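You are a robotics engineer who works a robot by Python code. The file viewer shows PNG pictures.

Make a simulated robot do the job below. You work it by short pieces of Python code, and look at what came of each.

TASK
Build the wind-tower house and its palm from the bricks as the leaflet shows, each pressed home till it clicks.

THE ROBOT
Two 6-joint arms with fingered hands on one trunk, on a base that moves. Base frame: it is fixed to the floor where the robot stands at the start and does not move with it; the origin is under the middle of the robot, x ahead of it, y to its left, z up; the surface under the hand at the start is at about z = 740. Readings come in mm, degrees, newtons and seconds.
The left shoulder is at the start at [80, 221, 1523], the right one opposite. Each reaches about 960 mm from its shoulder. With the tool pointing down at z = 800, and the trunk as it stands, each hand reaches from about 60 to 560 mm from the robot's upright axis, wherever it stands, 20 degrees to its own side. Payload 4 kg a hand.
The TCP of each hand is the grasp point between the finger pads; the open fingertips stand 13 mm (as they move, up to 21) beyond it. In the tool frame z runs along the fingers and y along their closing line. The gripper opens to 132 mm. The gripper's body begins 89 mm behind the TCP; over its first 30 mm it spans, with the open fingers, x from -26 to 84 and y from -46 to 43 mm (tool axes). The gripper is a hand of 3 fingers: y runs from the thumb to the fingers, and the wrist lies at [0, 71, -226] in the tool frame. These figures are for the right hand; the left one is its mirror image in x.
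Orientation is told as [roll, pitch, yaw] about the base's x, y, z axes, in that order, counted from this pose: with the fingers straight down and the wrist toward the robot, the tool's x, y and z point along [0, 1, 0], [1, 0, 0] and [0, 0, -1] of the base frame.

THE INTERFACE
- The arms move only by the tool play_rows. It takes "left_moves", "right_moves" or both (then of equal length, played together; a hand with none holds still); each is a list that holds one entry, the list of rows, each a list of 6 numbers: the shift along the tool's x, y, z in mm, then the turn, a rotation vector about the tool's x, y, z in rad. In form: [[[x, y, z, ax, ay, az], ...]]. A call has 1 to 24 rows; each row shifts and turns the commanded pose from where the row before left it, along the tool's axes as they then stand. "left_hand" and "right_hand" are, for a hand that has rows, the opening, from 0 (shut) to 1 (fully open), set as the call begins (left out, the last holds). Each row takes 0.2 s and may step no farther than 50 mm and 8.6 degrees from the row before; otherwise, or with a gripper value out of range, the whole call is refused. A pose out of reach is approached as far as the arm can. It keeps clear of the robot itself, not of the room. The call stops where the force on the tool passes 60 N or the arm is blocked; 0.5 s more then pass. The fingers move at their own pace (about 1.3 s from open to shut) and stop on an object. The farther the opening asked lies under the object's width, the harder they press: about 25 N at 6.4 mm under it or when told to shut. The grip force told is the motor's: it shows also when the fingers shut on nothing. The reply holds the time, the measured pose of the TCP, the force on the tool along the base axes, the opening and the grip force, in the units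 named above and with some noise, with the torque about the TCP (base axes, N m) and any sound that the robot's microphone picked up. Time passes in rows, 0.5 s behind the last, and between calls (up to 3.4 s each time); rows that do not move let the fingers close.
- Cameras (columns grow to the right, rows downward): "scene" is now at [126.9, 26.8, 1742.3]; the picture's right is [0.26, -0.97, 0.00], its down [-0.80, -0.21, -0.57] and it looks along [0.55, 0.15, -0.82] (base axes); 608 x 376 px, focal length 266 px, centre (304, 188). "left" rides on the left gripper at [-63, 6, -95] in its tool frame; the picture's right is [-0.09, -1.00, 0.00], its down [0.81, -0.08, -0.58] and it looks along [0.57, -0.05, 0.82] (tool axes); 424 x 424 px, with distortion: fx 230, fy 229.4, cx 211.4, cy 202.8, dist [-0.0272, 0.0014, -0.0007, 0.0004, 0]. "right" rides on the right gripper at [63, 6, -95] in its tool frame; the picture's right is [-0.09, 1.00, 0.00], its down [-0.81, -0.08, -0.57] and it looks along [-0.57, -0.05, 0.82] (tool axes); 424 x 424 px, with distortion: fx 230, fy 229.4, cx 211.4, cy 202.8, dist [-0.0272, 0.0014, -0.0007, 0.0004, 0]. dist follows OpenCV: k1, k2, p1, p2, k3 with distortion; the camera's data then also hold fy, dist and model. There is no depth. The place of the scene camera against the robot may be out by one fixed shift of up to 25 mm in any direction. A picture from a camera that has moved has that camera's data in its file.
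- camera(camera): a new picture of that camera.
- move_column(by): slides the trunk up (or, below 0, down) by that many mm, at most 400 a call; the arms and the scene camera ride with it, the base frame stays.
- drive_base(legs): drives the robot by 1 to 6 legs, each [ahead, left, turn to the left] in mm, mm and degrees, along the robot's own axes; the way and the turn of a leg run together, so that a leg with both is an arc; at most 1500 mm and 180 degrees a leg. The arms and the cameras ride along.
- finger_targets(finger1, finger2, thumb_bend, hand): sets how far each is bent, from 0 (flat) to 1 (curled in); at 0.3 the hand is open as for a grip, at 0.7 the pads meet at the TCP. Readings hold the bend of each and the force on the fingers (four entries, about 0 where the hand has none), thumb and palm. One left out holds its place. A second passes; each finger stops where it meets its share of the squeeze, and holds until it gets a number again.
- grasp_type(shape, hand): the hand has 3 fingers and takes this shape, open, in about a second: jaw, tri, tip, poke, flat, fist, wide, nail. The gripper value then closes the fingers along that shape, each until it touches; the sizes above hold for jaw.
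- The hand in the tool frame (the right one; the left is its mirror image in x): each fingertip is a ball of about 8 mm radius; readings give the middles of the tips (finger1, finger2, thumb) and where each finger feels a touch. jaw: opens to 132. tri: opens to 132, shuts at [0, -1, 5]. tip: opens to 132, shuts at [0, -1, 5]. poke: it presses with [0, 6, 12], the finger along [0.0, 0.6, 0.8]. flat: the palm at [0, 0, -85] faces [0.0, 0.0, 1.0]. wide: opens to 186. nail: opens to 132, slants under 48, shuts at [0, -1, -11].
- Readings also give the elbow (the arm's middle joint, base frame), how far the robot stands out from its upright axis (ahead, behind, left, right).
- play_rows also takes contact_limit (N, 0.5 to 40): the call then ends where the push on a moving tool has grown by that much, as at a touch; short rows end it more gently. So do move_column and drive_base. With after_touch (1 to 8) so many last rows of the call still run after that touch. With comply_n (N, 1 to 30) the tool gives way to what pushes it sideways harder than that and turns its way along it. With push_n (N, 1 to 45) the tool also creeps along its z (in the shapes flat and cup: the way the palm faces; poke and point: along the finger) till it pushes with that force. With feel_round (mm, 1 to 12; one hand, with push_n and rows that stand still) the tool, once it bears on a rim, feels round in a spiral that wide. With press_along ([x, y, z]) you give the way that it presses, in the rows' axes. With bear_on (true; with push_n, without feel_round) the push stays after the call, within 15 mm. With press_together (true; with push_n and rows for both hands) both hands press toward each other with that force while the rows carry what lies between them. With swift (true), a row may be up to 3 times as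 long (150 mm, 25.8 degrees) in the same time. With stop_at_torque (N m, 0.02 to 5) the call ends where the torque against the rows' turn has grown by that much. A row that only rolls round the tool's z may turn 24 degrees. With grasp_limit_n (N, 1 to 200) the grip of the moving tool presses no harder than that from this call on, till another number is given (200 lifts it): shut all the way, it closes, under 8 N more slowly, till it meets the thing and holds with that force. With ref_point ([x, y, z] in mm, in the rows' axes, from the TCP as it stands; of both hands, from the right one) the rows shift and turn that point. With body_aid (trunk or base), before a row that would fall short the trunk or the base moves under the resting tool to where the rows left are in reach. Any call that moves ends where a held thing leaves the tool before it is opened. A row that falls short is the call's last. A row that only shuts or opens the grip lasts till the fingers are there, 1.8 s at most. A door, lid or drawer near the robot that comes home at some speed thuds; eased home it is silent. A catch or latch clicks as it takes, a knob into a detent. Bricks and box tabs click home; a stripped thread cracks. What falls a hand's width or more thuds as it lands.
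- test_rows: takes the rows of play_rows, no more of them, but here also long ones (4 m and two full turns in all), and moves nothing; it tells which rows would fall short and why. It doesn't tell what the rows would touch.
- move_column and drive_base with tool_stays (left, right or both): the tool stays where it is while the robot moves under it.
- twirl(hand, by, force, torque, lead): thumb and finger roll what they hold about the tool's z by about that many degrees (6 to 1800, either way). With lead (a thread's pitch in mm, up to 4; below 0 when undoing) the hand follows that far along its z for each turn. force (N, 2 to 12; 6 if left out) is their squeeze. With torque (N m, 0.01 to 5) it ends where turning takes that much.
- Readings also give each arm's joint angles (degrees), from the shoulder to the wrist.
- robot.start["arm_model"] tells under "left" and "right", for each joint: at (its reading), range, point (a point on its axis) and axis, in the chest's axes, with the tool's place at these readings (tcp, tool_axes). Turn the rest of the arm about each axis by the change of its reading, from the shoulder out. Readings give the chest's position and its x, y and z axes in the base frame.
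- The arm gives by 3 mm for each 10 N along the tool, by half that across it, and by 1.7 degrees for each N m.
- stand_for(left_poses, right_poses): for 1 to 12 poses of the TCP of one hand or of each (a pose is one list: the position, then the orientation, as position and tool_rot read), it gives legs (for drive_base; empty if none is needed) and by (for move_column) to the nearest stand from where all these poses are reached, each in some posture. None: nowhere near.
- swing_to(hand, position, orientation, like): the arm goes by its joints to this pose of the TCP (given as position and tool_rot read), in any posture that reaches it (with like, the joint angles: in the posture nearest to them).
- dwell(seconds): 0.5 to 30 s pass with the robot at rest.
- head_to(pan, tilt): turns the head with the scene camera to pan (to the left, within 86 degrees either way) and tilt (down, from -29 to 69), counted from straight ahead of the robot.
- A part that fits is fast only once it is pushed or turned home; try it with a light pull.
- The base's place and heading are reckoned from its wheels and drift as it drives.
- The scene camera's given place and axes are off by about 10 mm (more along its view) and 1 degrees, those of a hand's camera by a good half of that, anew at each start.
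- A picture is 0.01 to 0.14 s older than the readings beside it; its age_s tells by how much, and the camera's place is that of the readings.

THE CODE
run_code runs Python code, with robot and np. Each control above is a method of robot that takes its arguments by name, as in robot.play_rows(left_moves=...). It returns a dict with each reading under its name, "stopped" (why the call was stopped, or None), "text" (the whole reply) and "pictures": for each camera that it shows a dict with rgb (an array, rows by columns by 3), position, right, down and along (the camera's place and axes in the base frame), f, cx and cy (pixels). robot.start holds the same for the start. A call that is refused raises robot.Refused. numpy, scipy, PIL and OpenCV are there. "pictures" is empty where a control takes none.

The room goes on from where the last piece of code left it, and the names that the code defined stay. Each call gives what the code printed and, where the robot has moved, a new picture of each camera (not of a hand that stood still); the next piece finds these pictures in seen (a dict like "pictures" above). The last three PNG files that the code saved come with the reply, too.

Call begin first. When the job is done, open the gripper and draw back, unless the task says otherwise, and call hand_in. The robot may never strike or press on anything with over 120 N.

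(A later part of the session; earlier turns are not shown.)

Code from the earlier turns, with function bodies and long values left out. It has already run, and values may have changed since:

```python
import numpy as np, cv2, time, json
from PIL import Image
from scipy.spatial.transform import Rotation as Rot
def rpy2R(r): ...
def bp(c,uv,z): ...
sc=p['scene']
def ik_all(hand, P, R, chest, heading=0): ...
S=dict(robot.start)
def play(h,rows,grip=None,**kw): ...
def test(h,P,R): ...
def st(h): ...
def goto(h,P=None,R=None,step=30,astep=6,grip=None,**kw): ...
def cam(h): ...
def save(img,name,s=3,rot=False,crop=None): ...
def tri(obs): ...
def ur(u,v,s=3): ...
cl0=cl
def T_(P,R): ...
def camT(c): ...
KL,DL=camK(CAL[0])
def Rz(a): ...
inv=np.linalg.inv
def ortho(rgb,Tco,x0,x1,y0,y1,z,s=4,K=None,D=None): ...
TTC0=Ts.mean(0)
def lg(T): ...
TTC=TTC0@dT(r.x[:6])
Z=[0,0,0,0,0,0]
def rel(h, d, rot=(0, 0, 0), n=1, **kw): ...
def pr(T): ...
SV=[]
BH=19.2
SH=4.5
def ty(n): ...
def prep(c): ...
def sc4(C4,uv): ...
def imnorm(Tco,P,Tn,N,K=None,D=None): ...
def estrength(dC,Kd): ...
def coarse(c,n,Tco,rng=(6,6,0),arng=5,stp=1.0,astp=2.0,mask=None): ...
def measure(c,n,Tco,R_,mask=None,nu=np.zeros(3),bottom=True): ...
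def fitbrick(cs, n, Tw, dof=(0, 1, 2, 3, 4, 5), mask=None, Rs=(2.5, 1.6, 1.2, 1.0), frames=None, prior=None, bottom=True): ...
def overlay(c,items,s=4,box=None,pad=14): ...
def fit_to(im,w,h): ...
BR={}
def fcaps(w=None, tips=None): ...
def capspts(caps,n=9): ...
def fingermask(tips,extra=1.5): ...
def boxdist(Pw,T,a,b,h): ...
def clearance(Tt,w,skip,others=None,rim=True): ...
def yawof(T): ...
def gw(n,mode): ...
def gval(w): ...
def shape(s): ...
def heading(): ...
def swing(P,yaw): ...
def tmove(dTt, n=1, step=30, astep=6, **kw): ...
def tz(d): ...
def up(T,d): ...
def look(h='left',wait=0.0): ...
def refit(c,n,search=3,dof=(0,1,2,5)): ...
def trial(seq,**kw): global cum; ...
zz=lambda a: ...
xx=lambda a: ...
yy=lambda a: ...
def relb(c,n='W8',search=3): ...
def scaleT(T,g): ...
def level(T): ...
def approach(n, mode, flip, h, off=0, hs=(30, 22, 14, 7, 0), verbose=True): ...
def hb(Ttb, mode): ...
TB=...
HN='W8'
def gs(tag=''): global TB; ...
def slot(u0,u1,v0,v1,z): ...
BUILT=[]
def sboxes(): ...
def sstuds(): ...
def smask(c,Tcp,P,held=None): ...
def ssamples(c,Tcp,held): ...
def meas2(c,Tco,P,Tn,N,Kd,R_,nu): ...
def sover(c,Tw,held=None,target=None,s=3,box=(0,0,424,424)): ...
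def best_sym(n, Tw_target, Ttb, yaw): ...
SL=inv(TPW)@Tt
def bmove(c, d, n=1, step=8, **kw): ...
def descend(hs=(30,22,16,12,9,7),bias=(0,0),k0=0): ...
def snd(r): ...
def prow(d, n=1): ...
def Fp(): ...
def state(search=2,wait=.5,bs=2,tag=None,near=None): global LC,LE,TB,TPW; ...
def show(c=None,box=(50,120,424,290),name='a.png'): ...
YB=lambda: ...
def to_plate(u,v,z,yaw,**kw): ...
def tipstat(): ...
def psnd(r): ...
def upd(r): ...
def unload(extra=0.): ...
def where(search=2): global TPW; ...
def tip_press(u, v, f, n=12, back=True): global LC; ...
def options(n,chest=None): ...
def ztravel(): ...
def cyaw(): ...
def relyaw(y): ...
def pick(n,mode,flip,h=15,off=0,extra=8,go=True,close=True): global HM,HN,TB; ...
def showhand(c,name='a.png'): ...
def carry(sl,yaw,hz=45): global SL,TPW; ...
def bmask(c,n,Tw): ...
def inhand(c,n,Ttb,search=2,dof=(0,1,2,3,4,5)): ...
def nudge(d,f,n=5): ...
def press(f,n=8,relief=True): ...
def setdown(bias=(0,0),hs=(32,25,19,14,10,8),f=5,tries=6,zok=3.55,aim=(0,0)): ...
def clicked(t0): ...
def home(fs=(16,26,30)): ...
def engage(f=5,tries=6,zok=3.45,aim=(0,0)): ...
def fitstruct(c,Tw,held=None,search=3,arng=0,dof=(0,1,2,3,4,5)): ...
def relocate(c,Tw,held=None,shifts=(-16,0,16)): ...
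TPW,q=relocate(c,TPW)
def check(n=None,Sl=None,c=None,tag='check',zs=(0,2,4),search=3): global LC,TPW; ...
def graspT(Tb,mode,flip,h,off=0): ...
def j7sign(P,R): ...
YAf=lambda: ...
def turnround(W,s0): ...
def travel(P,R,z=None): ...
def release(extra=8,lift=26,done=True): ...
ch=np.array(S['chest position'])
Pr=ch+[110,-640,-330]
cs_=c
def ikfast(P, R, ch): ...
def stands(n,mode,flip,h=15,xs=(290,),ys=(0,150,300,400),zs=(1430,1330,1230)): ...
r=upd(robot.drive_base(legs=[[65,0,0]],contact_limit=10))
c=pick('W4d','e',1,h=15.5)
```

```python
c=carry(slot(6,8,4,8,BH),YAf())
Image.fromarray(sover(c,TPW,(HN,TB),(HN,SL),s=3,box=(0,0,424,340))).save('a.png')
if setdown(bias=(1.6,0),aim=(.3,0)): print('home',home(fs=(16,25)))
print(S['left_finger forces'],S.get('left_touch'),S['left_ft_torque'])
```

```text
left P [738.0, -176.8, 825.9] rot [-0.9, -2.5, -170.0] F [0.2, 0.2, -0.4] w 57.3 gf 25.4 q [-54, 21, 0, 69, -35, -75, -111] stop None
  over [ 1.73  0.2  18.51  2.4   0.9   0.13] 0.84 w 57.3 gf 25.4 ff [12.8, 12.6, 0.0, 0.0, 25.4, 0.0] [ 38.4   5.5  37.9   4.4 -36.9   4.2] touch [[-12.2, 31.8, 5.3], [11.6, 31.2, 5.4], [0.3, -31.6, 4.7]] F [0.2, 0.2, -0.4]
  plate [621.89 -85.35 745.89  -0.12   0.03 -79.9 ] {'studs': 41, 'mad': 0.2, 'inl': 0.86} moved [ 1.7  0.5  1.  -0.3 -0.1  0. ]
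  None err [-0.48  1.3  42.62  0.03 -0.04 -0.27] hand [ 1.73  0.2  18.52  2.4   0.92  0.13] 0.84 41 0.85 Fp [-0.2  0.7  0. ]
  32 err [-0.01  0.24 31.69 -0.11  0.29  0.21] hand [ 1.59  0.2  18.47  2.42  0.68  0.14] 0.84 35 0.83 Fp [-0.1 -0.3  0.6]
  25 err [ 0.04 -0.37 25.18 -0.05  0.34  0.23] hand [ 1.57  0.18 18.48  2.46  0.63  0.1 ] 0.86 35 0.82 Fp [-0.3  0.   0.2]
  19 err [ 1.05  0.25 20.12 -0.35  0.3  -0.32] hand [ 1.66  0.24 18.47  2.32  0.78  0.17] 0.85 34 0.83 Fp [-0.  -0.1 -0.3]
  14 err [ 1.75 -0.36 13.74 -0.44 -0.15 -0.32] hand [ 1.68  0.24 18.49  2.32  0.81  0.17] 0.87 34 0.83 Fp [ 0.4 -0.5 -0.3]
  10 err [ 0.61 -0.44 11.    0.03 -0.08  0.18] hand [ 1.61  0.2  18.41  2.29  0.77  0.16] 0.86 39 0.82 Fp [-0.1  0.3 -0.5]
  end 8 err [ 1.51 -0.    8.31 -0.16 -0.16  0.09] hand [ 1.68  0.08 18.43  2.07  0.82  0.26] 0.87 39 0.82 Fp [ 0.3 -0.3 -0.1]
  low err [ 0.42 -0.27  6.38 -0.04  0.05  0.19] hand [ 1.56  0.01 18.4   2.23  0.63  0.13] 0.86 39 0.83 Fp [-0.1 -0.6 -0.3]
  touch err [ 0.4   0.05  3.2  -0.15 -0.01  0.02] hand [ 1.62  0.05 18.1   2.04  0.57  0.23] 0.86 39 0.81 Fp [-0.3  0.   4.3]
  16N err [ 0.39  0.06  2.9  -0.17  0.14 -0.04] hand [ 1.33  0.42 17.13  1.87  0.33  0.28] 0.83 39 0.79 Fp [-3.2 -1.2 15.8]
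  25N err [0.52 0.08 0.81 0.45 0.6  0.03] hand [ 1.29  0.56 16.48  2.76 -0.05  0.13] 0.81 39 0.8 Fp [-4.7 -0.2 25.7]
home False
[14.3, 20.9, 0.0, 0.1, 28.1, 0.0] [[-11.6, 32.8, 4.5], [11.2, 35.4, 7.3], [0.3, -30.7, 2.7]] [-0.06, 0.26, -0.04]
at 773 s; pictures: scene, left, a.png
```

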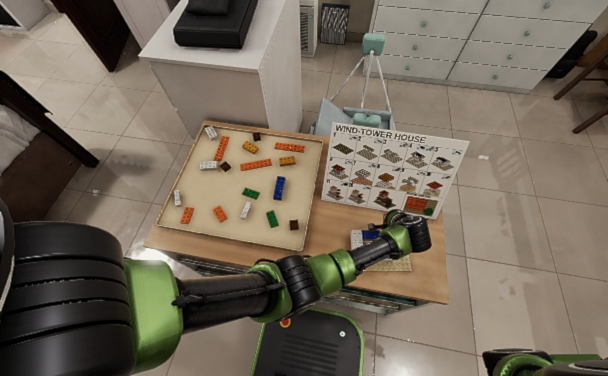

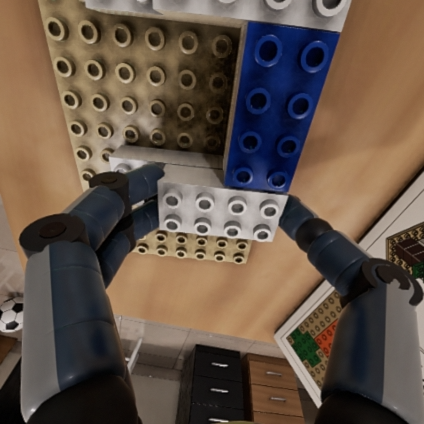

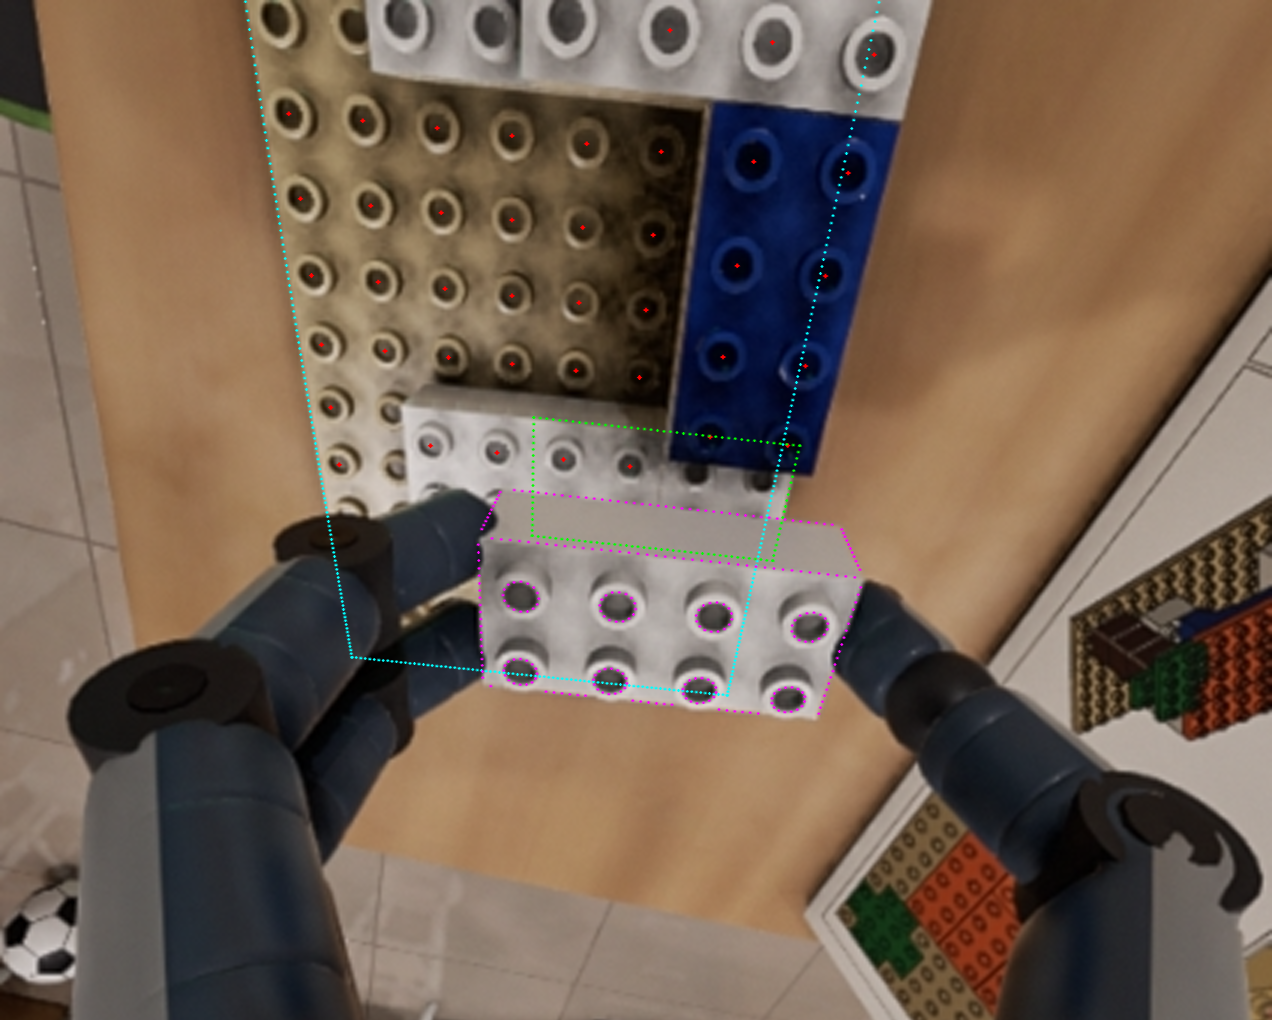

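```python
def finish(pts,f=32,yaw=None):
    # fingertip presses until the click
    yaw=cyaw() if yaw is None else yaw; yaw=min((YB(),YAf()),key=lambda y:abs(relyaw(y-yaw)))
    ztop=SL[2,3]+ty(HN)[2]+SH; zall=max([hi[2] for lo,hi in sboxes()]+[0])+SH
    p_=where(); z=max(p_[2],ztop+28)
    if p_[2]<z-2: rel('left',[0,0,z-p_[2]],n=2)
    shape('jaw'); play('left',[Z]*8,grip=0); to_plate(pts[0][0],pts[0][1],z,yaw)
    t0=S['time_s']
    for u,v in pts:
        tip_press(u,v,f)
        if clicked(t0): return True
    return False
release(done=False); print(finish([(112,98),(112,82),(112,114)]))
```

```text
check W4d [0.22 0.08 1.24 0.54 0.68 0.07] 0.89 390 47 0.86
  plate moved [-0.3 -0.8  0.4 -0.2  0.1  0. ]
press 112 98 32 [-1.6, 7.5, 29.3] [0.06, 0.14, -0.04] [0.0, 0.0]
check W4d [ 0.57 -0.11  0.75 -1.04  1.54 -0.  ] 0.76 146 37 0.8
   tcp [114.2  99.1  52.7]
press 112 82 32 [0.4, 8.8, 31.2] [0.03, 0.11, -0.09] [0.0, 25.1]
check W4d [-0.81  0.24  0.71  1.27  1.59  0.51] 0.7 202 36 0.8
   tcp [113.   81.9  51.5]
  >> 811.2 heard: click
press 112 114 32 [-2.5, 8.7, 32.6] [0.05, 0.15, 0.0] [0.0, 0.0]
check W4d [-0.66  0.22  0.53 -0.1   1.3   0.11] 0.71 112 33 0.85
   tcp [112.3 116.   52.8]
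True
at 813 s; pictures: scene, left
```

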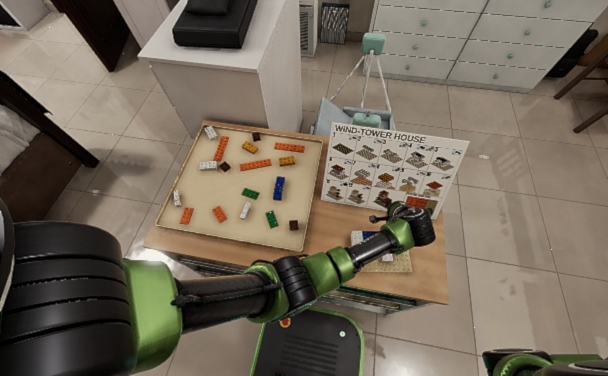

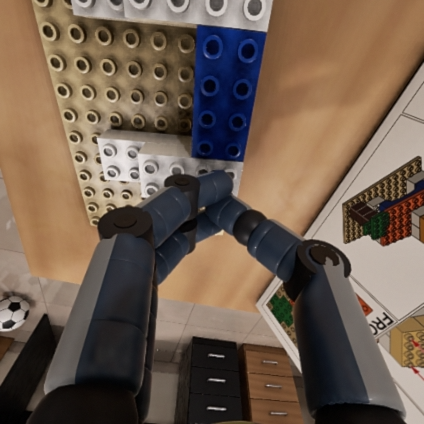

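```python
BUILT.append((HN,SL.copy())); rel('left',[0,0,50],n=3)
def sideview(c,n,s=8):
    T=BR[n]; a,b,h=ty(n); cp=(inv(T)@c['Twc'])[:3,3]; sg=np.sign(cp[1])
    Ts=T@T_([0,sg*b*8,0],Rot.from_euler('x',90,degrees=True).as_matrix())
    im=ortho(c['rgb'],inv(c['Twc'])@Ts,-56,56,-6,28,0,s)
    for z in (0,6.4,12.8,19.2): cv2.line(im,(0,int((28-z)*s)),(im.shape[1],int((28-z)*s)),(255,0,255),1)
    return im
Image.fromarray(np.vstack([sideview(SV[1],'BA'),sideview(SV[2],'BA'),sideview(SV[0],'A4a'),sideview(SV[1],'A4b')])).save('a.png')
ROLL=0; stands('BA','w',1,xs=(300,),ys=(6,),zs=(1428,1380,1330))
```

```text
BA w 1 -86 (42.2, 'G4a') [(14, 300, 6, 1428, -73), (8, 300, 6, 1380, -79), (2, 300, 6, 1330, -85)]
at 816 s; pictures: scene, left, a.png
```

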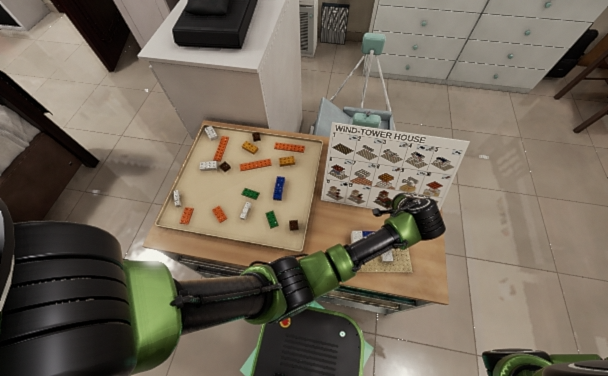

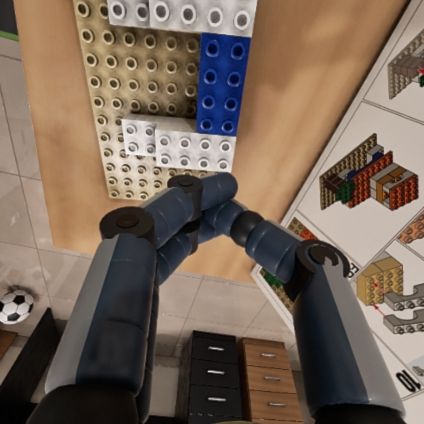

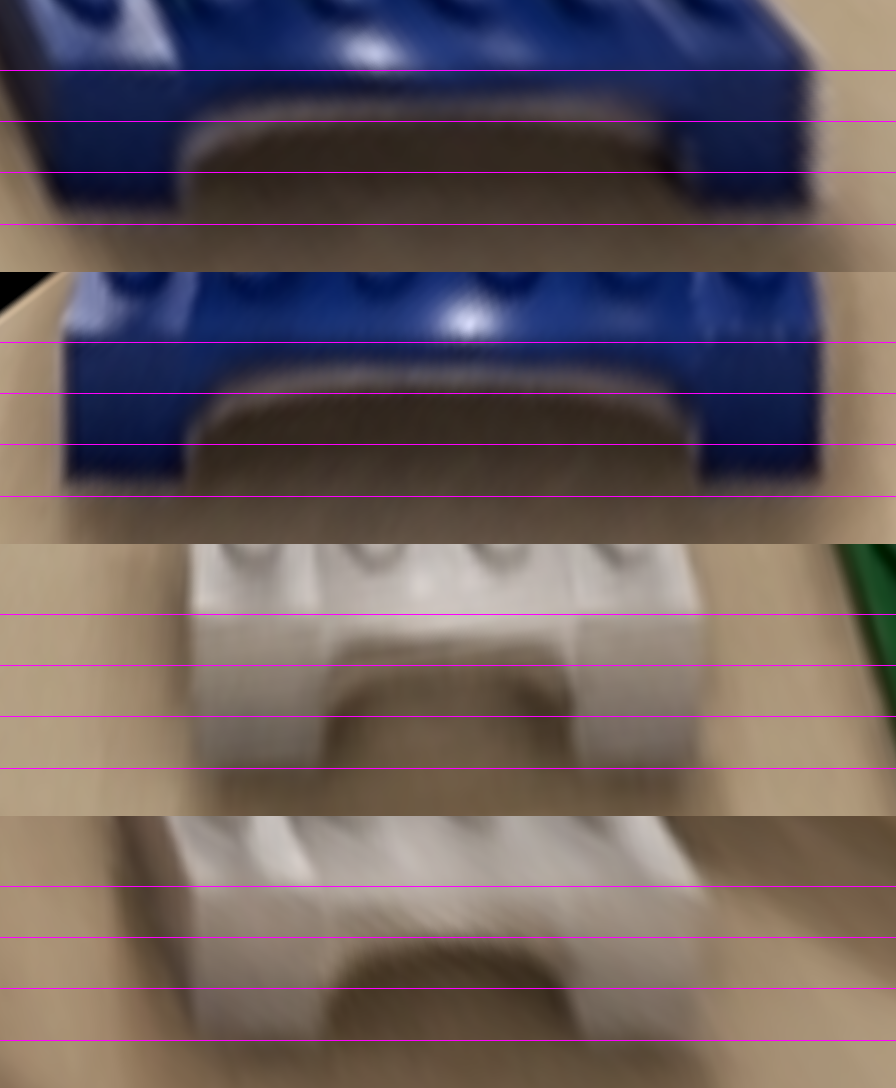

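```python
def approach(n,mode,flip,h,off=0,hs=(26,16,8,3,0),verbose=False,tol=(1.0,1.3,.55)):
    cur=None; k=0
    def err(s):
        c=look(wait=.5); Tw,q=refit(c,n,search=s)
        if q['inl']<.6: raise RuntimeError('brick fit poor %s'%q)
        BR[n]=Tw; return c,graspT(Tw,mode,flip,h,off),q
    for hh in hs:
        c,G,q=err(3 if k else 6)
        if cur is None: D=inv(c['toolm'])@up(G,hh)
        else: D=scaleT(inv(c['toolm'])@up(G,cur),1/(k+1))@inv(up(G,cur))@up(G,hh)
        r=tmove(D,step=8,contact_limit=4); cur=hh; k+=1
        if r['stopped']: print('STOP',r['stopped']); return False
    for j in range(6):
        c,G,q=err(2); E=inv(c['toolm'])@G; e=lg(E); print('  at grasp',e.round(2),q['inl'])
        if (np.abs(e[:3])<tol).all(): break
        tmove(scaleT(E,.4)@tz(-2.5)); r=tmove(tz(2.5),n=2,contact_limit=4)
        if r['stopped']: print('STOP',r['stopped']); return False
    return True
def pick(n,mode,flip,h=15,off=0,extra=8,go=True,close=True,force=25):
    global HN,TB,HM
    w=gw(n,mode); shape('wide' if w+extra>130 else 'jaw')
    G=graspT(BR[n],mode,flip,h,off); print(n,pr(G)[:3],round(yawof(G)),clearance(G,w+extra,n))
    play('left',[Z],grip=gval(w+extra))
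    if go: travel(up(G,45)[:3,3],G[:3,:3])
    if not approach(n,mode,flip,h,off): raise RuntimeError('approach stopped')
    HN=n; HM=mode; TB=inv(graspT(np.eye(4),mode,flip,h,off))
    if not close: return
    play('left',[Z]*8,grip=gval(max(w-28,0)),grasp_limit_n=force); gs('  shut')
    tmove(tz(-24),step=8); c=gs('  lifted'); BR0[n]=BR.pop(n); return c
BR0={}
ROLL=3.0; c=pick('BA','w',1,h=16); showhand(c)
```

```text
BA [876.42 224.88 764.79] -86 [(39.9, 'G4a'), (78.6, 'G4b')]
  at grasp [-0.61  0.24 -0.01  0.13 -0.1   0.16] 0.86
  shut [-0.29 -0.31 19.36  3.9   0.4  -2.88] 0.85 w 21.4 gf 24.9 ff [11.3, 13.2, 0.0, 0.1, 24.5, 0.0] [ 19.4   5.1  17.    4.5 -17.7   2.5] touch [[-12.1, 16.6, 5.1], [11.3, 16.3, 5.6], [0.7, -15.4, 3.4]] F [-0.4, -0.4, -0.8]
  lifted [-0.25 -0.3  19.38  3.84  0.42 -2.85] 0.87 w 21.4 gf 25.3 ff [11.3, 13.1, 0.1, 0.1, 24.4, 0.1] [ 19.4   5.1  17.    4.5 -17.7   2.5] touch [[-11.3, 17.2, 4.4], [11.0, 16.0, 6.2], [-0.1, -15.1, 2.5]] F [-0.8, -1.2, 0.4]
at 835 s; pictures: scene, left, a.png
```

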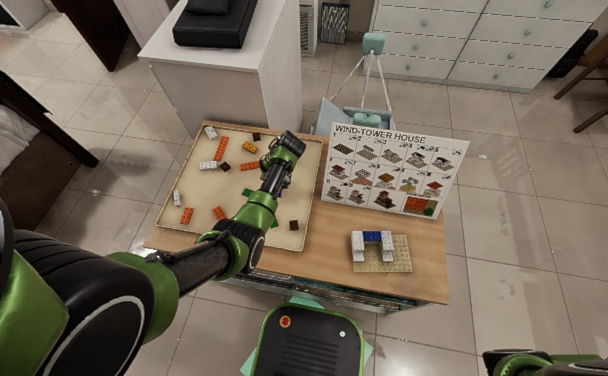

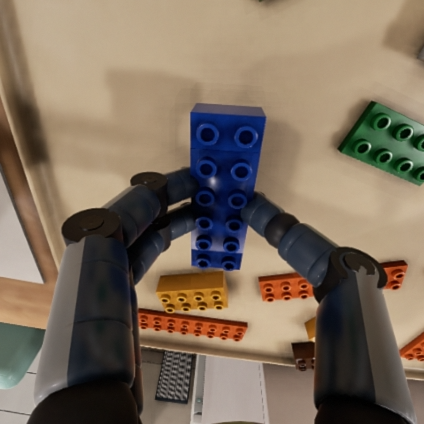

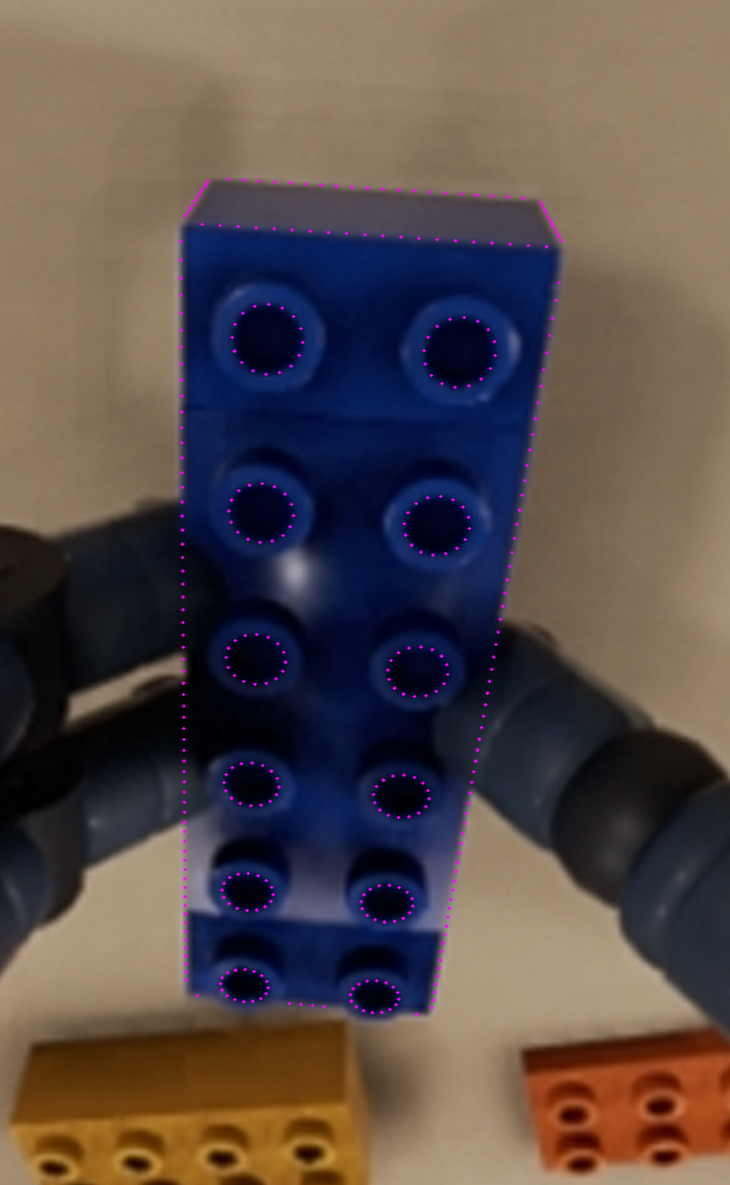

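```python
c=carry(slot(1,7,2,4,BH),YAf())
Image.fromarray(sover(c,TPW,(HN,TB),(HN,SL),s=3,box=(0,0,424,340))).save('a.png')
if setdown(bias=(0,-1.6),aim=(.2,-.1),f=4): print('home',home(fs=(10,15)))
```

```text
left P [679.6, -144.1, 826.6] rot [-0.5, -3.6, -172.8] F [-0.3, 0.3, -0.1] w 21.5 gf 24.9 q [-57, 11, 0, 84, -33, -79, -114] stop None
  over [-0.31 -0.59 19.43  3.5  -0.09 -2.6 ] 0.82 w 21.5 gf 24.9 ff [11.6, 12.5, 0.0, 0.0, 24.1, 0.0] [ 17.9   6.   17.    4.5 -17.7   2.5] touch [[-11.3, 16.2, 4.9], [10.9, 14.7, 5.8], [-0.8, -15.7, 2.5]] F [-0.3, 0.3, -0.1]
  plate [619.2  -88.71 745.61  -0.08   0.12 -79.81] {'studs': 29, 'mad': 0.22, 'inl': 0.79} moved [-0.1 -0.5  0.9 -0.   0.1 -0. ]
  None err [ 0.32  0.78 42.54  0.03  0.52 -0.41] hand [-0.31 -0.59 19.43  3.52 -0.09 -2.61] 0.83 29 0.76 Fp [ 0.1 -0.1 -0.1]
  32 err [ 0.7  -1.75 32.49 -0.    0.06  0.13] hand [-0.29 -0.62 19.45  3.55 -0.06 -2.63] 0.82 27 0.76 Fp [-0.1 -0.1 -0.1]
  25 err [-0.16 -0.62 25.05 -0.06 -0.4   0.1 ] hand [-0.22 -0.62 19.52  3.56 -0.01 -2.61] 0.82 26 0.76 Fp [0.1 0.2 0.3]
  19 err [ 1.11 -1.01 19.96 -0.22 -0.72  0.22] hand [-0.15 -0.65 19.5   3.41  0.29 -2.73] 0.83 27 0.74 Fp [ 0.2 -0.3 -0.2]
  14 err [ 1.47 -1.17 14.08 -0.4  -0.1   0.23] hand [-0.17 -0.6  19.48  3.29  0.25 -2.76] 0.83 30 0.76 Fp [-0.1 -0.3  0.2]
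  10 err [ 0.47 -1.47 10.19 -0.33 -0.1   0.23] hand [-0.11 -0.63 19.56  3.35  0.28 -2.75] 0.83 33 0.75 Fp [-0.1  0.2 -0.1]
  end 8 err [ 0.43 -1.69  8.3  -0.03 -0.11  0.24] hand [-0.09 -0.58 19.55  3.22  0.34 -2.74] 0.84 33 0.73 Fp [ 0.2  0.2 -0. ]
  low err [ 0.36  0.02  6.58  0.01 -0.01 -0.23] hand [-0.08 -0.6  19.59  3.27  0.32 -2.77] 0.85 33 0.75 Fp [ 0.5 -0.5 -0.3]
  touch err [ 0.26  0.05  3.08 -0.06 -0.26  0.02] hand [-0.1  -0.61 19.34  3.22  0.55 -2.98] 0.84 33 0.75 Fp [-0.2 -0.2  1.9]
  10N err [0.42 0.1  1.64 0.22 0.69 0.04] hand [-0.36 -0.72 18.84  3.38 -0.45 -3.04] 0.82 30 0.74 Fp [-2.7  0.6  9.4]
  >> 857.5 heard: click
  15N err [ 0.39  0.1  -0.35  0.06 -0.29  0.05] hand [-0.2  -0.64 18.25  3.21  0.37 -3.04] 0.79 31 0.74 Fp [-2.  -0.1 15.6]
home True
at 858 s; pictures: scene, left, a.png
```

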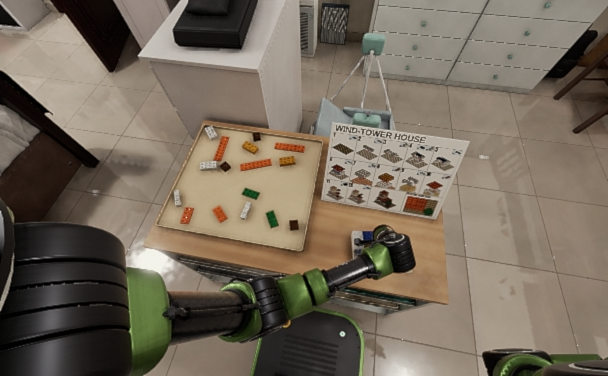

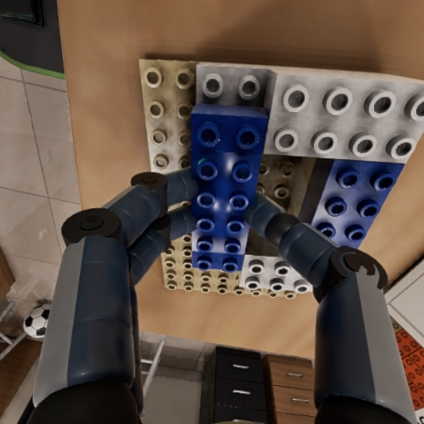

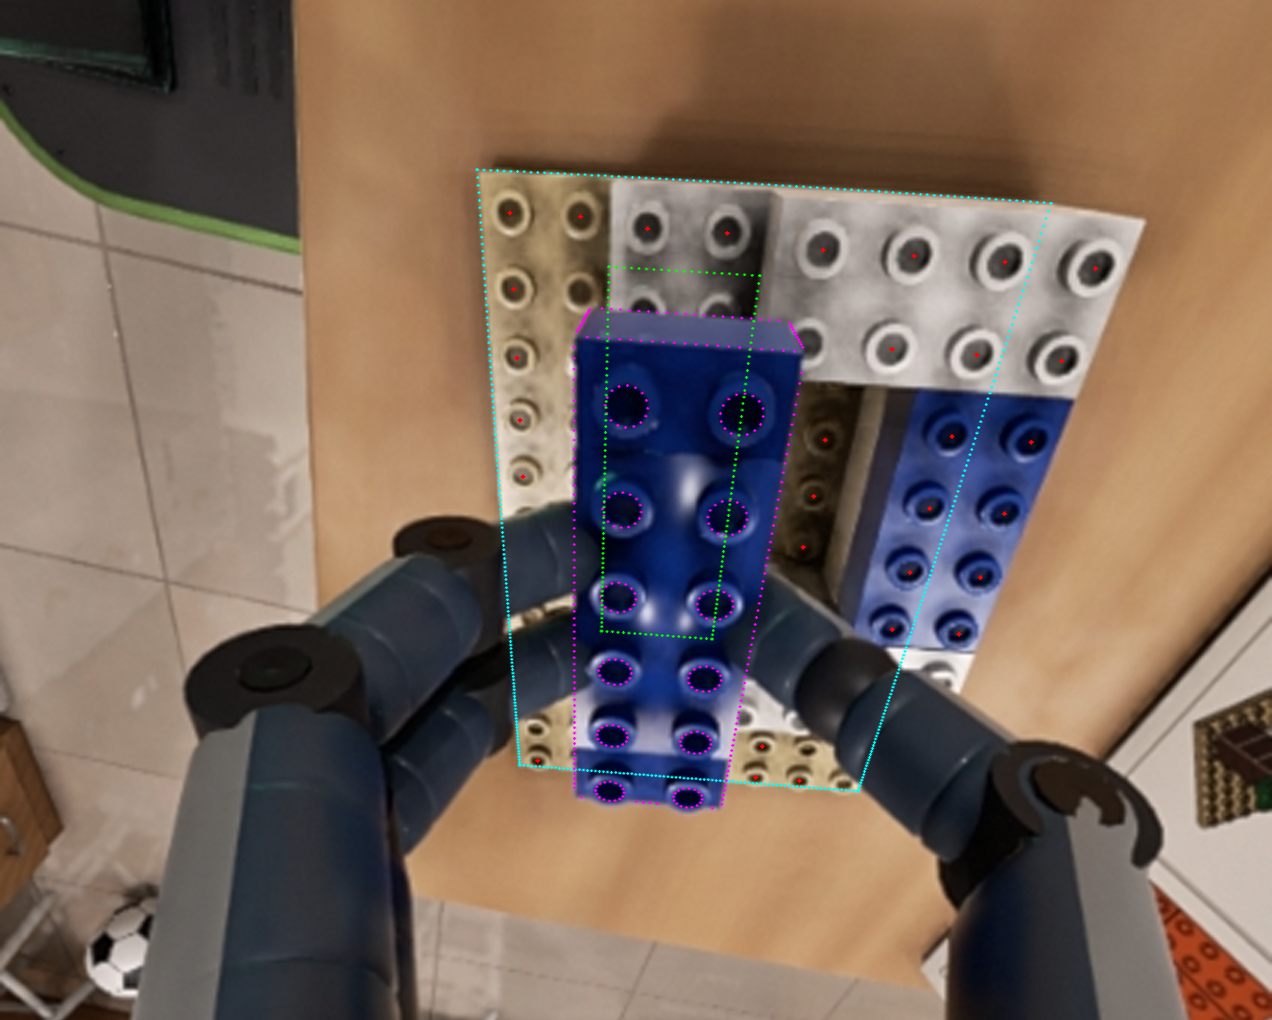

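```python
release()
ROLL=1.5; pick('G4b','e',1,h=12,close=False)
def floorh(n):
    c=look(wait=.5); Tw,q=refit(c,n,search=3); BR[n]=Tw; return hb(inv(c['toolm'])@Tw,''),q['inl']
print(floorh('G4b'))
r=play('left',[Z]*10,push_n=2); print(floorh('G4b'),S['left_mean force'],S['left_ft_torque'],S['left_fingertips'],S.get('left_touch'),S['left_finger forces'])
```

```text
check BA [ 0.3   0.07 -0.4  -0.05 -0.21 -0.02] 0.86 567 39 0.8
  plate moved [-2.6  3.2  1.  -0.1 -0.1 -0.7]
G4b [749.8  222.67 760.8 ] -148 [(29.5, 'N2a'), (42.4, 'rim')]
  at grasp [ 0.08  0.36  0.72  0.02 -0.27 -0.19] 0.78
  at grasp [ 0.19  0.61  0.29  0.08 -0.21 -0.18] 0.79
(array([ 0.1 ,  0.27, 16.71,  1.58, -0.21, -0.22]), 0.77)
(array([ 0.52,  0.05, 15.67,  1.41, -0.23, -0.2 ]), 0.77) [-0.06, 0.16, 1.62] [0.08, -0.06, -0.01] [[-11.4, 43.6, 6.2], [12.2, 43.9, 6.6], [-0.1, -44.9, 3.9]] None [0.0, 0.0, 0.0, 0.0, 0.1, 0.0]
at 885 s; pictures: scene, left
```

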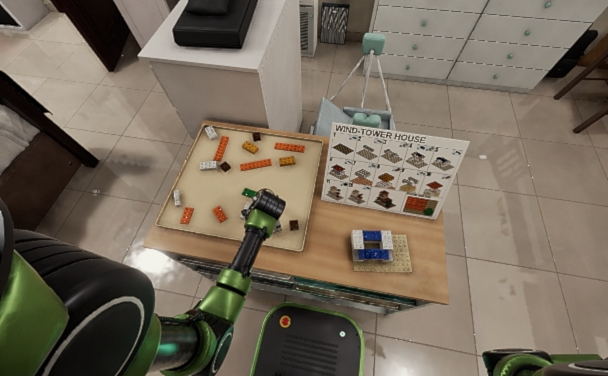

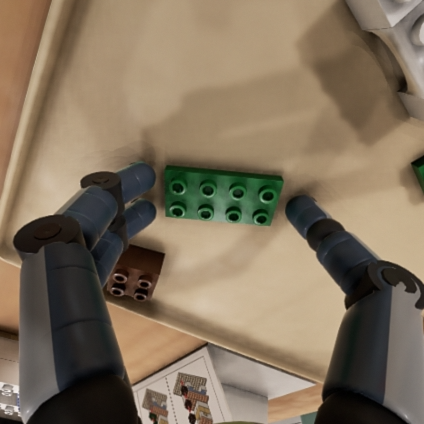

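```python
TB=inv(look()['toolm'])@BR['G4b']
play('left',[Z]*10,grip=gval(36),grasp_limit_n=8,push_n=1.5); c=gs('shut')
tmove(tz(-8),n=3); c=gs('lifted'); print(floorh('G4b')) if 0 else None
upd(robot.dwell(seconds=2)); c=gs('2s'); showhand(c)
```

```text
shut [ 0.99 -1.3  17.01  1.22  0.78 -0.21] 0.78 w 44.8 gf 8.0 ff [3.6, 3.3, 0.0, 0.1, 8.3, 0.1] [ 31.1   5.1  31.2   5.2 -31.1   4.3] touch [[-12.2, 30.9, 14.4], [12.4, 29.9, 14.0], [0.9, -31.9, 11.7]] F [0.6, -0.2, 0.7]
lifted [ 0.91 -1.51 17.06  0.51  0.13 -0.  ] 0.74 w 44.4 gf 8.4 ff [3.5, 3.0, 0.1, 0.0, 6.8, 0.0] [ 29.9   4.7  29.6   5.2 -31.1   4.3] touch [[-12.4, 30.1, 14.0], [12.2, 30.4, 14.6], [1.5, -33.1, 13.2]] F [-0.3, 0.7, 0.7]
2s [ 0.92 -1.52 17.08  0.52  0.16 -0.03] 0.73 w 44.4 gf 7.7 ff [3.5, 2.9, 0.0, 0.0, 6.6, 0.1] [ 29.9   4.7  29.6   5.2 -31.1   4.3] touch [[-12.2, 30.5, 13.8], [12.2, 29.7, 14.5], [0.4, -33.2, 13.2]] F [-0.3, 0.0, -1.2]
at 890 s; pictures: scene, left, a.png
```

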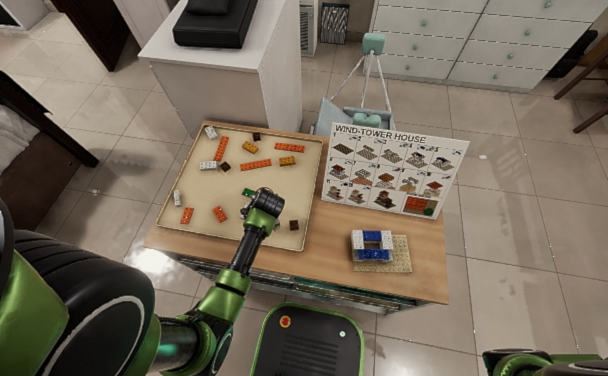

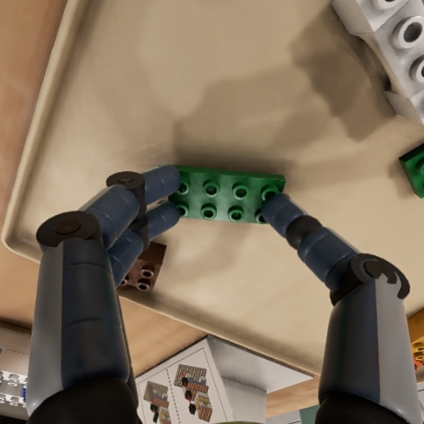

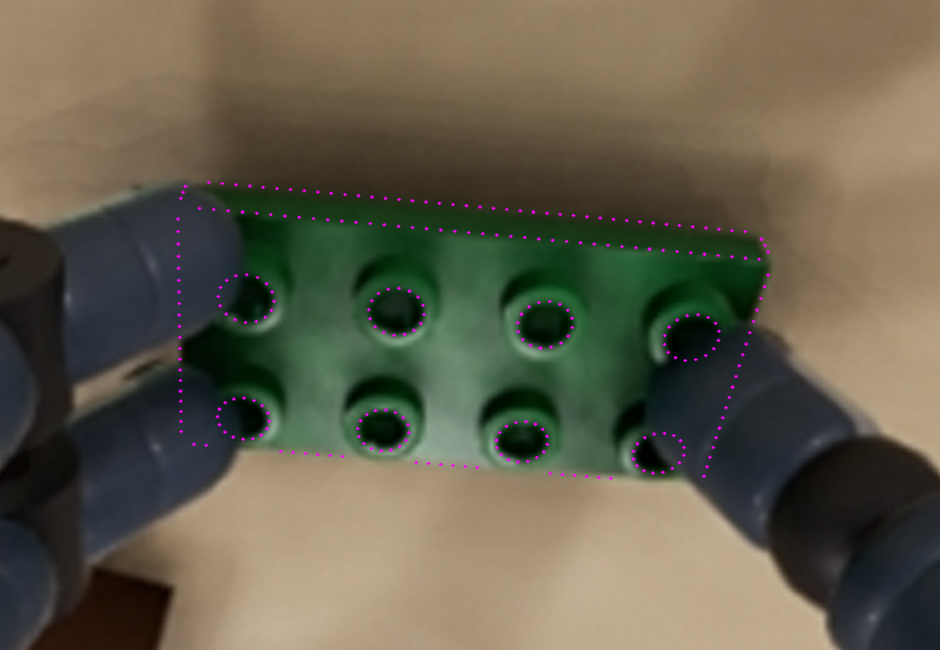

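```python
tmove(tz(4),n=2)
play('left',[Z]*8,grip=gval(30),grasp_limit_n=15); c=gs('15N')
play('left',[Z]*8,grip=gval(29),grasp_limit_n=22); c=gs('22N')
upd(robot.dwell(seconds=2)); c=gs('2s')
play('left',[Z]*10,push_n=2); c=gs('down')
play('left',[Z]*6,grip=gval(72)); tmove(tz(-30),n=4); c=look(wait=.5); Tw,q=refit(c,'G4b',search=4); BR['G4b']=Tw; print(pr(Tw),q)
```

```text
15N [ 0.96 -1.51 17.18  0.64  0.2  -0.13] 0.78 w 44.4 gf 15.0 ff [6.3, 6.3, 0.1, 0.0, 12.8, 0.0] [ 29.9   4.7  29.6   5.2 -31.1   4.3] touch [[-11.6, 30.8, 13.9], [12.2, 30.0, 14.1], [0.4, -32.8, 14.1]] F [0.7, -0.4, -0.4]
22N [ 0.98 -1.1  17.17  0.82  0.07  0.07] 0.76 w 44.7 gf 22.5 ff [9.8, 10.0, 0.1, 0.0, 19.9, 0.0] [ 30.3   5.3  31.7   7.1 -31.1   4.3] touch [[-12.0, 31.5, 13.2], [12.2, 30.5, 14.3], [0.6, -32.6, 13.3]] F [-1.4, 0.2, 0.8]
2s [ 1.03 -1.1  17.22  0.83  0.12  0.07] 0.75 w 44.7 gf 21.8 ff [9.7, 10.0, 0.1, 0.1, 20.0, 0.1] [ 30.3   5.3  31.7   7.1 -31.1   4.3] touch [[-12.1, 31.4, 14.5], [11.2, 31.7, 14.2], [1.5, -32.9, 12.5]] F [-0.2, 0.1, -0.3]
down [ 1.04 -1.04 17.1   1.35  0.71 -0.14] 0.79 w 44.9 gf 22.1 ff [9.4, 10.4, 0.0, 0.1, 20.6, 0.0] [ 31.2   6.   31.7   7.1 -30.9   2.8] touch [[-12.4, 31.3, 13.9], [12.4, 30.9, 14.2], [0.6, -33.5, 13.0]] F [0.0, 0.3, 2.1]
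[750.3  223.09 744.68  -0.     0.    31.62] {'n': 406, 'N': 413, 'mad': 0.21, 'inl': 0.9, 'nu': [-0.21, 0.0, -0.17]}
at 902 s; pictures: scene, left
```

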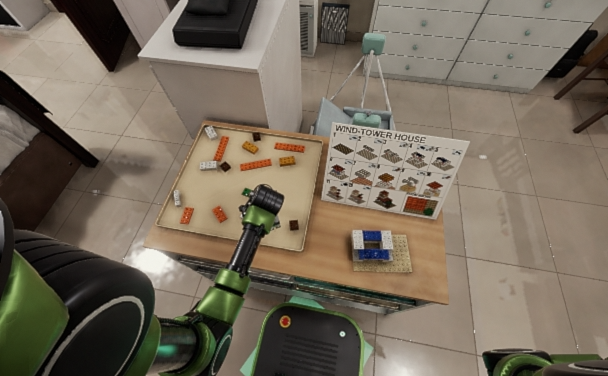

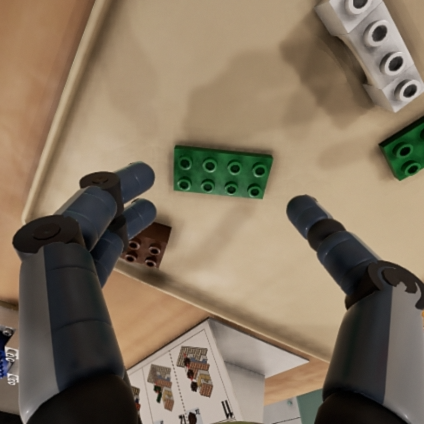

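```python
print(tri([(sc,(214,69)),(cs_,(188/2.5,59/2.5))]),tri([(sc,(305,83)),(cs_,(527/2.5,60/2.5))]))
ROLL=1.5
stands('O8c','w',1,h=11,xs=(300,),ys=(150,200,250,300),zs=(1260,1220,1180))
stands('O8b','e',1,h=11,xs=(300,),ys=(6,100,200),zs=(1428,1360,1300))
stands('O8a','e',1,h=11,xs=(300,),ys=(6,100),zs=(1280,1230,1180))
stands('O8a','w',1,h=11,xs=(300,),ys=(6,100,200),zs=(1280,1230,1180))
stands('O8a','w',0,h=11,xs=(300,),ys=(300,400),zs=(1330,1280,1230))
print({n:pr(T)[[0,1,5]].round().tolist() for n,T in BR.items()})
```

```text
(array([1101.7,  709.2, 1053.9]), [[0.2, 1.0], [-1.0, -1.5]]) (array([1001. ,  257. , 1128.1]), [[0.4, 1.2], [-1.1, -1.8]])
O8c w 1 -179 (9.7, 'rim') [(15, 300, 250, 1180, -153), (11, 300, 200, 1220, -157), (10, 300, 200, 1180, -159), (7, 300, 150, 1260, -161)]
O8b e 1 113 (12.3, 'Y4b') [(32, 300, 200, 1360, 106), (27, 300, 100, 1360, 97), (25, 300, 200, 1300, 112), (24, 300, 6, 1360, 87)]
O8a e 1 -178 (-3.1, 'W4e') [(18, 300, 6, 1280, 147), (16, 300, 6, 1230, 151), (14, 300, 6, 1180, 154), (8, 300, 100, 1280, 160)]
O8a w 1 -88 (30.3, 'W4f') [(24, 300, 6, 1180, -102), (20, 300, 100, 1230, -96), (18, 300, 200, 1280, -84), (15, 300, 100, 1180, -102)]
O8a w 0 92 (19.6, 'W4f') [(21, 300, 400, 1280, 90), (16, 300, 400, 1230, 96), (16, 300, 300, 1280, 82), (10, 300, 300, 1230, 89)]
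{'W4e': [925.0, 529.0, -74.0], 'W4f': [1090.0, 578.0, 42.0], 'O8a': [1024.0, 511.0, 2.0], 'O8b': [969.0, 345.0, -67.0], 'O8c': [1080.0, 229.0, -89.0], 'O4a': [706.0, 534.0, 4.0], 'O4b': [733.0, 417.0, 46.0], 'G4a': [837.0, 329.0, 79.0], 'G4b': [750.0, 223.0, 32.0], 'Y4a': [1045.0, 390.0, 67.0], 'Y4b': [1004.0, 222.0, -70.0], 'A4a': [762.0, 324.0, -6.0], 'A4b': [763.0, 593.0, 28.0], 'N2a': [739.0, 138.0, 17.0], 'N2b': [934.0, 462.0, 57.0], 'N2c': [1106.0, 378.0, 25.0]}
at 902 s; pictures: none, as the robot has not moved
```

```python
def bear(c,uv,T=None):
    T=c['Twc'] if T is None else T
    n=cv2.undistortPoints(np.array(uv,float).reshape(-1,1,2),KL,DL).reshape(-1,2); d=np.c_[n,np.ones(len(n))]@T[:3,:3].T; return T[:3,3],d
obs=[bear(SV[1],[ur(377,5,1.6),ur(375,70,1.6)]),bear(SV[2],[ur(343,5,1.6),ur(343,180,1.6)]),bear(None,[ur(425,60),ur(503,455)],camT(cl0)@inv(TTC0)@TTC),bear(SV[0],[ur(168,68,1.6),ur(185,100,1.6)])]
A=[];b=[]
for o,d in obs:
    print(o.round(),np.degrees(np.arctan2(d[:,1],d[:,0])).round(1))
    for dd in d: nn=np.array([-dd[1],dd[0]])/np.hypot(dd[0],dd[1]); A.append(nn); b.append(nn@o[:2])
x=np.linalg.lstsq(np.array(A),np.array(b),rcond=None)[0]; print(x,(np.array(A)@x-b).round(1))
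o,d=obs[2]; print('floor point',o+d[1]*(-o[2]/d[1,2]))
save(SV[0]['rgb'],'a.png',2,True)
```

```text
[ 710.  427. 1010.] [-8.7 -9. ]
[ 879.  434. 1013.] [-14.7 -14.5]
[ 689.  362. 1119.] [-1.  -1.1]
[ 708.  175. 1011.] [8.6 8. ]
[1442.346  308.099] [ -6.   -3.   20.5  19.2 -40.  -38.9  21.3  28.5]
floor point [2148.208  333.257    0.   ]
at 902 s; pictures: a.png
```

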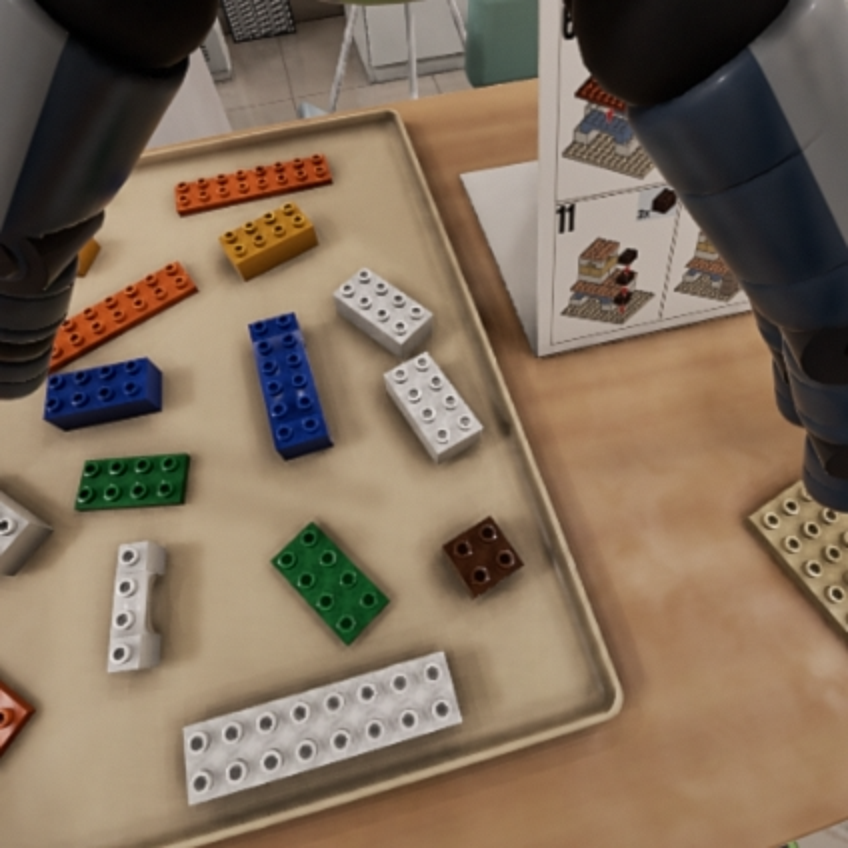

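```python
def base_to(y=None,z=None,x=None):
    ch=S['chest position']
    if z is not None and z>ch[2]+10:
        r=upd(robot.move_column(by=float(z-ch[2]),tool_stays='left')); 
        if r['stopped']: print('column',r['stopped'])
    rx,ry,hd=S['robot x, y, heading']; d=np.array([0 if x is None else x-rx,0 if y is None else y-ry])
    if np.linalg.norm(d)>15:
        dl=Rz(-hd)[:2,:2]@d; r=upd(robot.drive_base(legs=[[float(dl[0]),float(dl[1]),float(-hd if abs(hd)>.6 else 0)]],contact_limit=12))
        if r['stopped']: print('drive',r['stopped'])
    ch=S['chest position']
    if z is not None and z<ch[2]-10:
        r=upd(robot.move_column(by=float(z-ch[2]),tool_stays='left'))
        if r['stopped']: print('column',r['stopped'])
    print('base',S['robot x, y, heading'],S['chest position'],'hand',S['left_position'],np.round(S['left_joint angles']).tolist(),'elbow',S['left_elbow'])
goto('left',[780,223,860],[0,0,-140]); goto('left',[880,150,860],[0,0,-150])
base_to(y=250,z=1195)
```

```text
base [296.8, 245.9, -0.3] [299.9, 244.0, 1195.4] hand [885.0, 381.4, 858.7] [-14.0, 24.0, 0.0, 111.0, -27.0, -103.0, -150.0] elbow [561.2, 414.2, 871.3]
at 914 s; pictures: scene, right, left
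```

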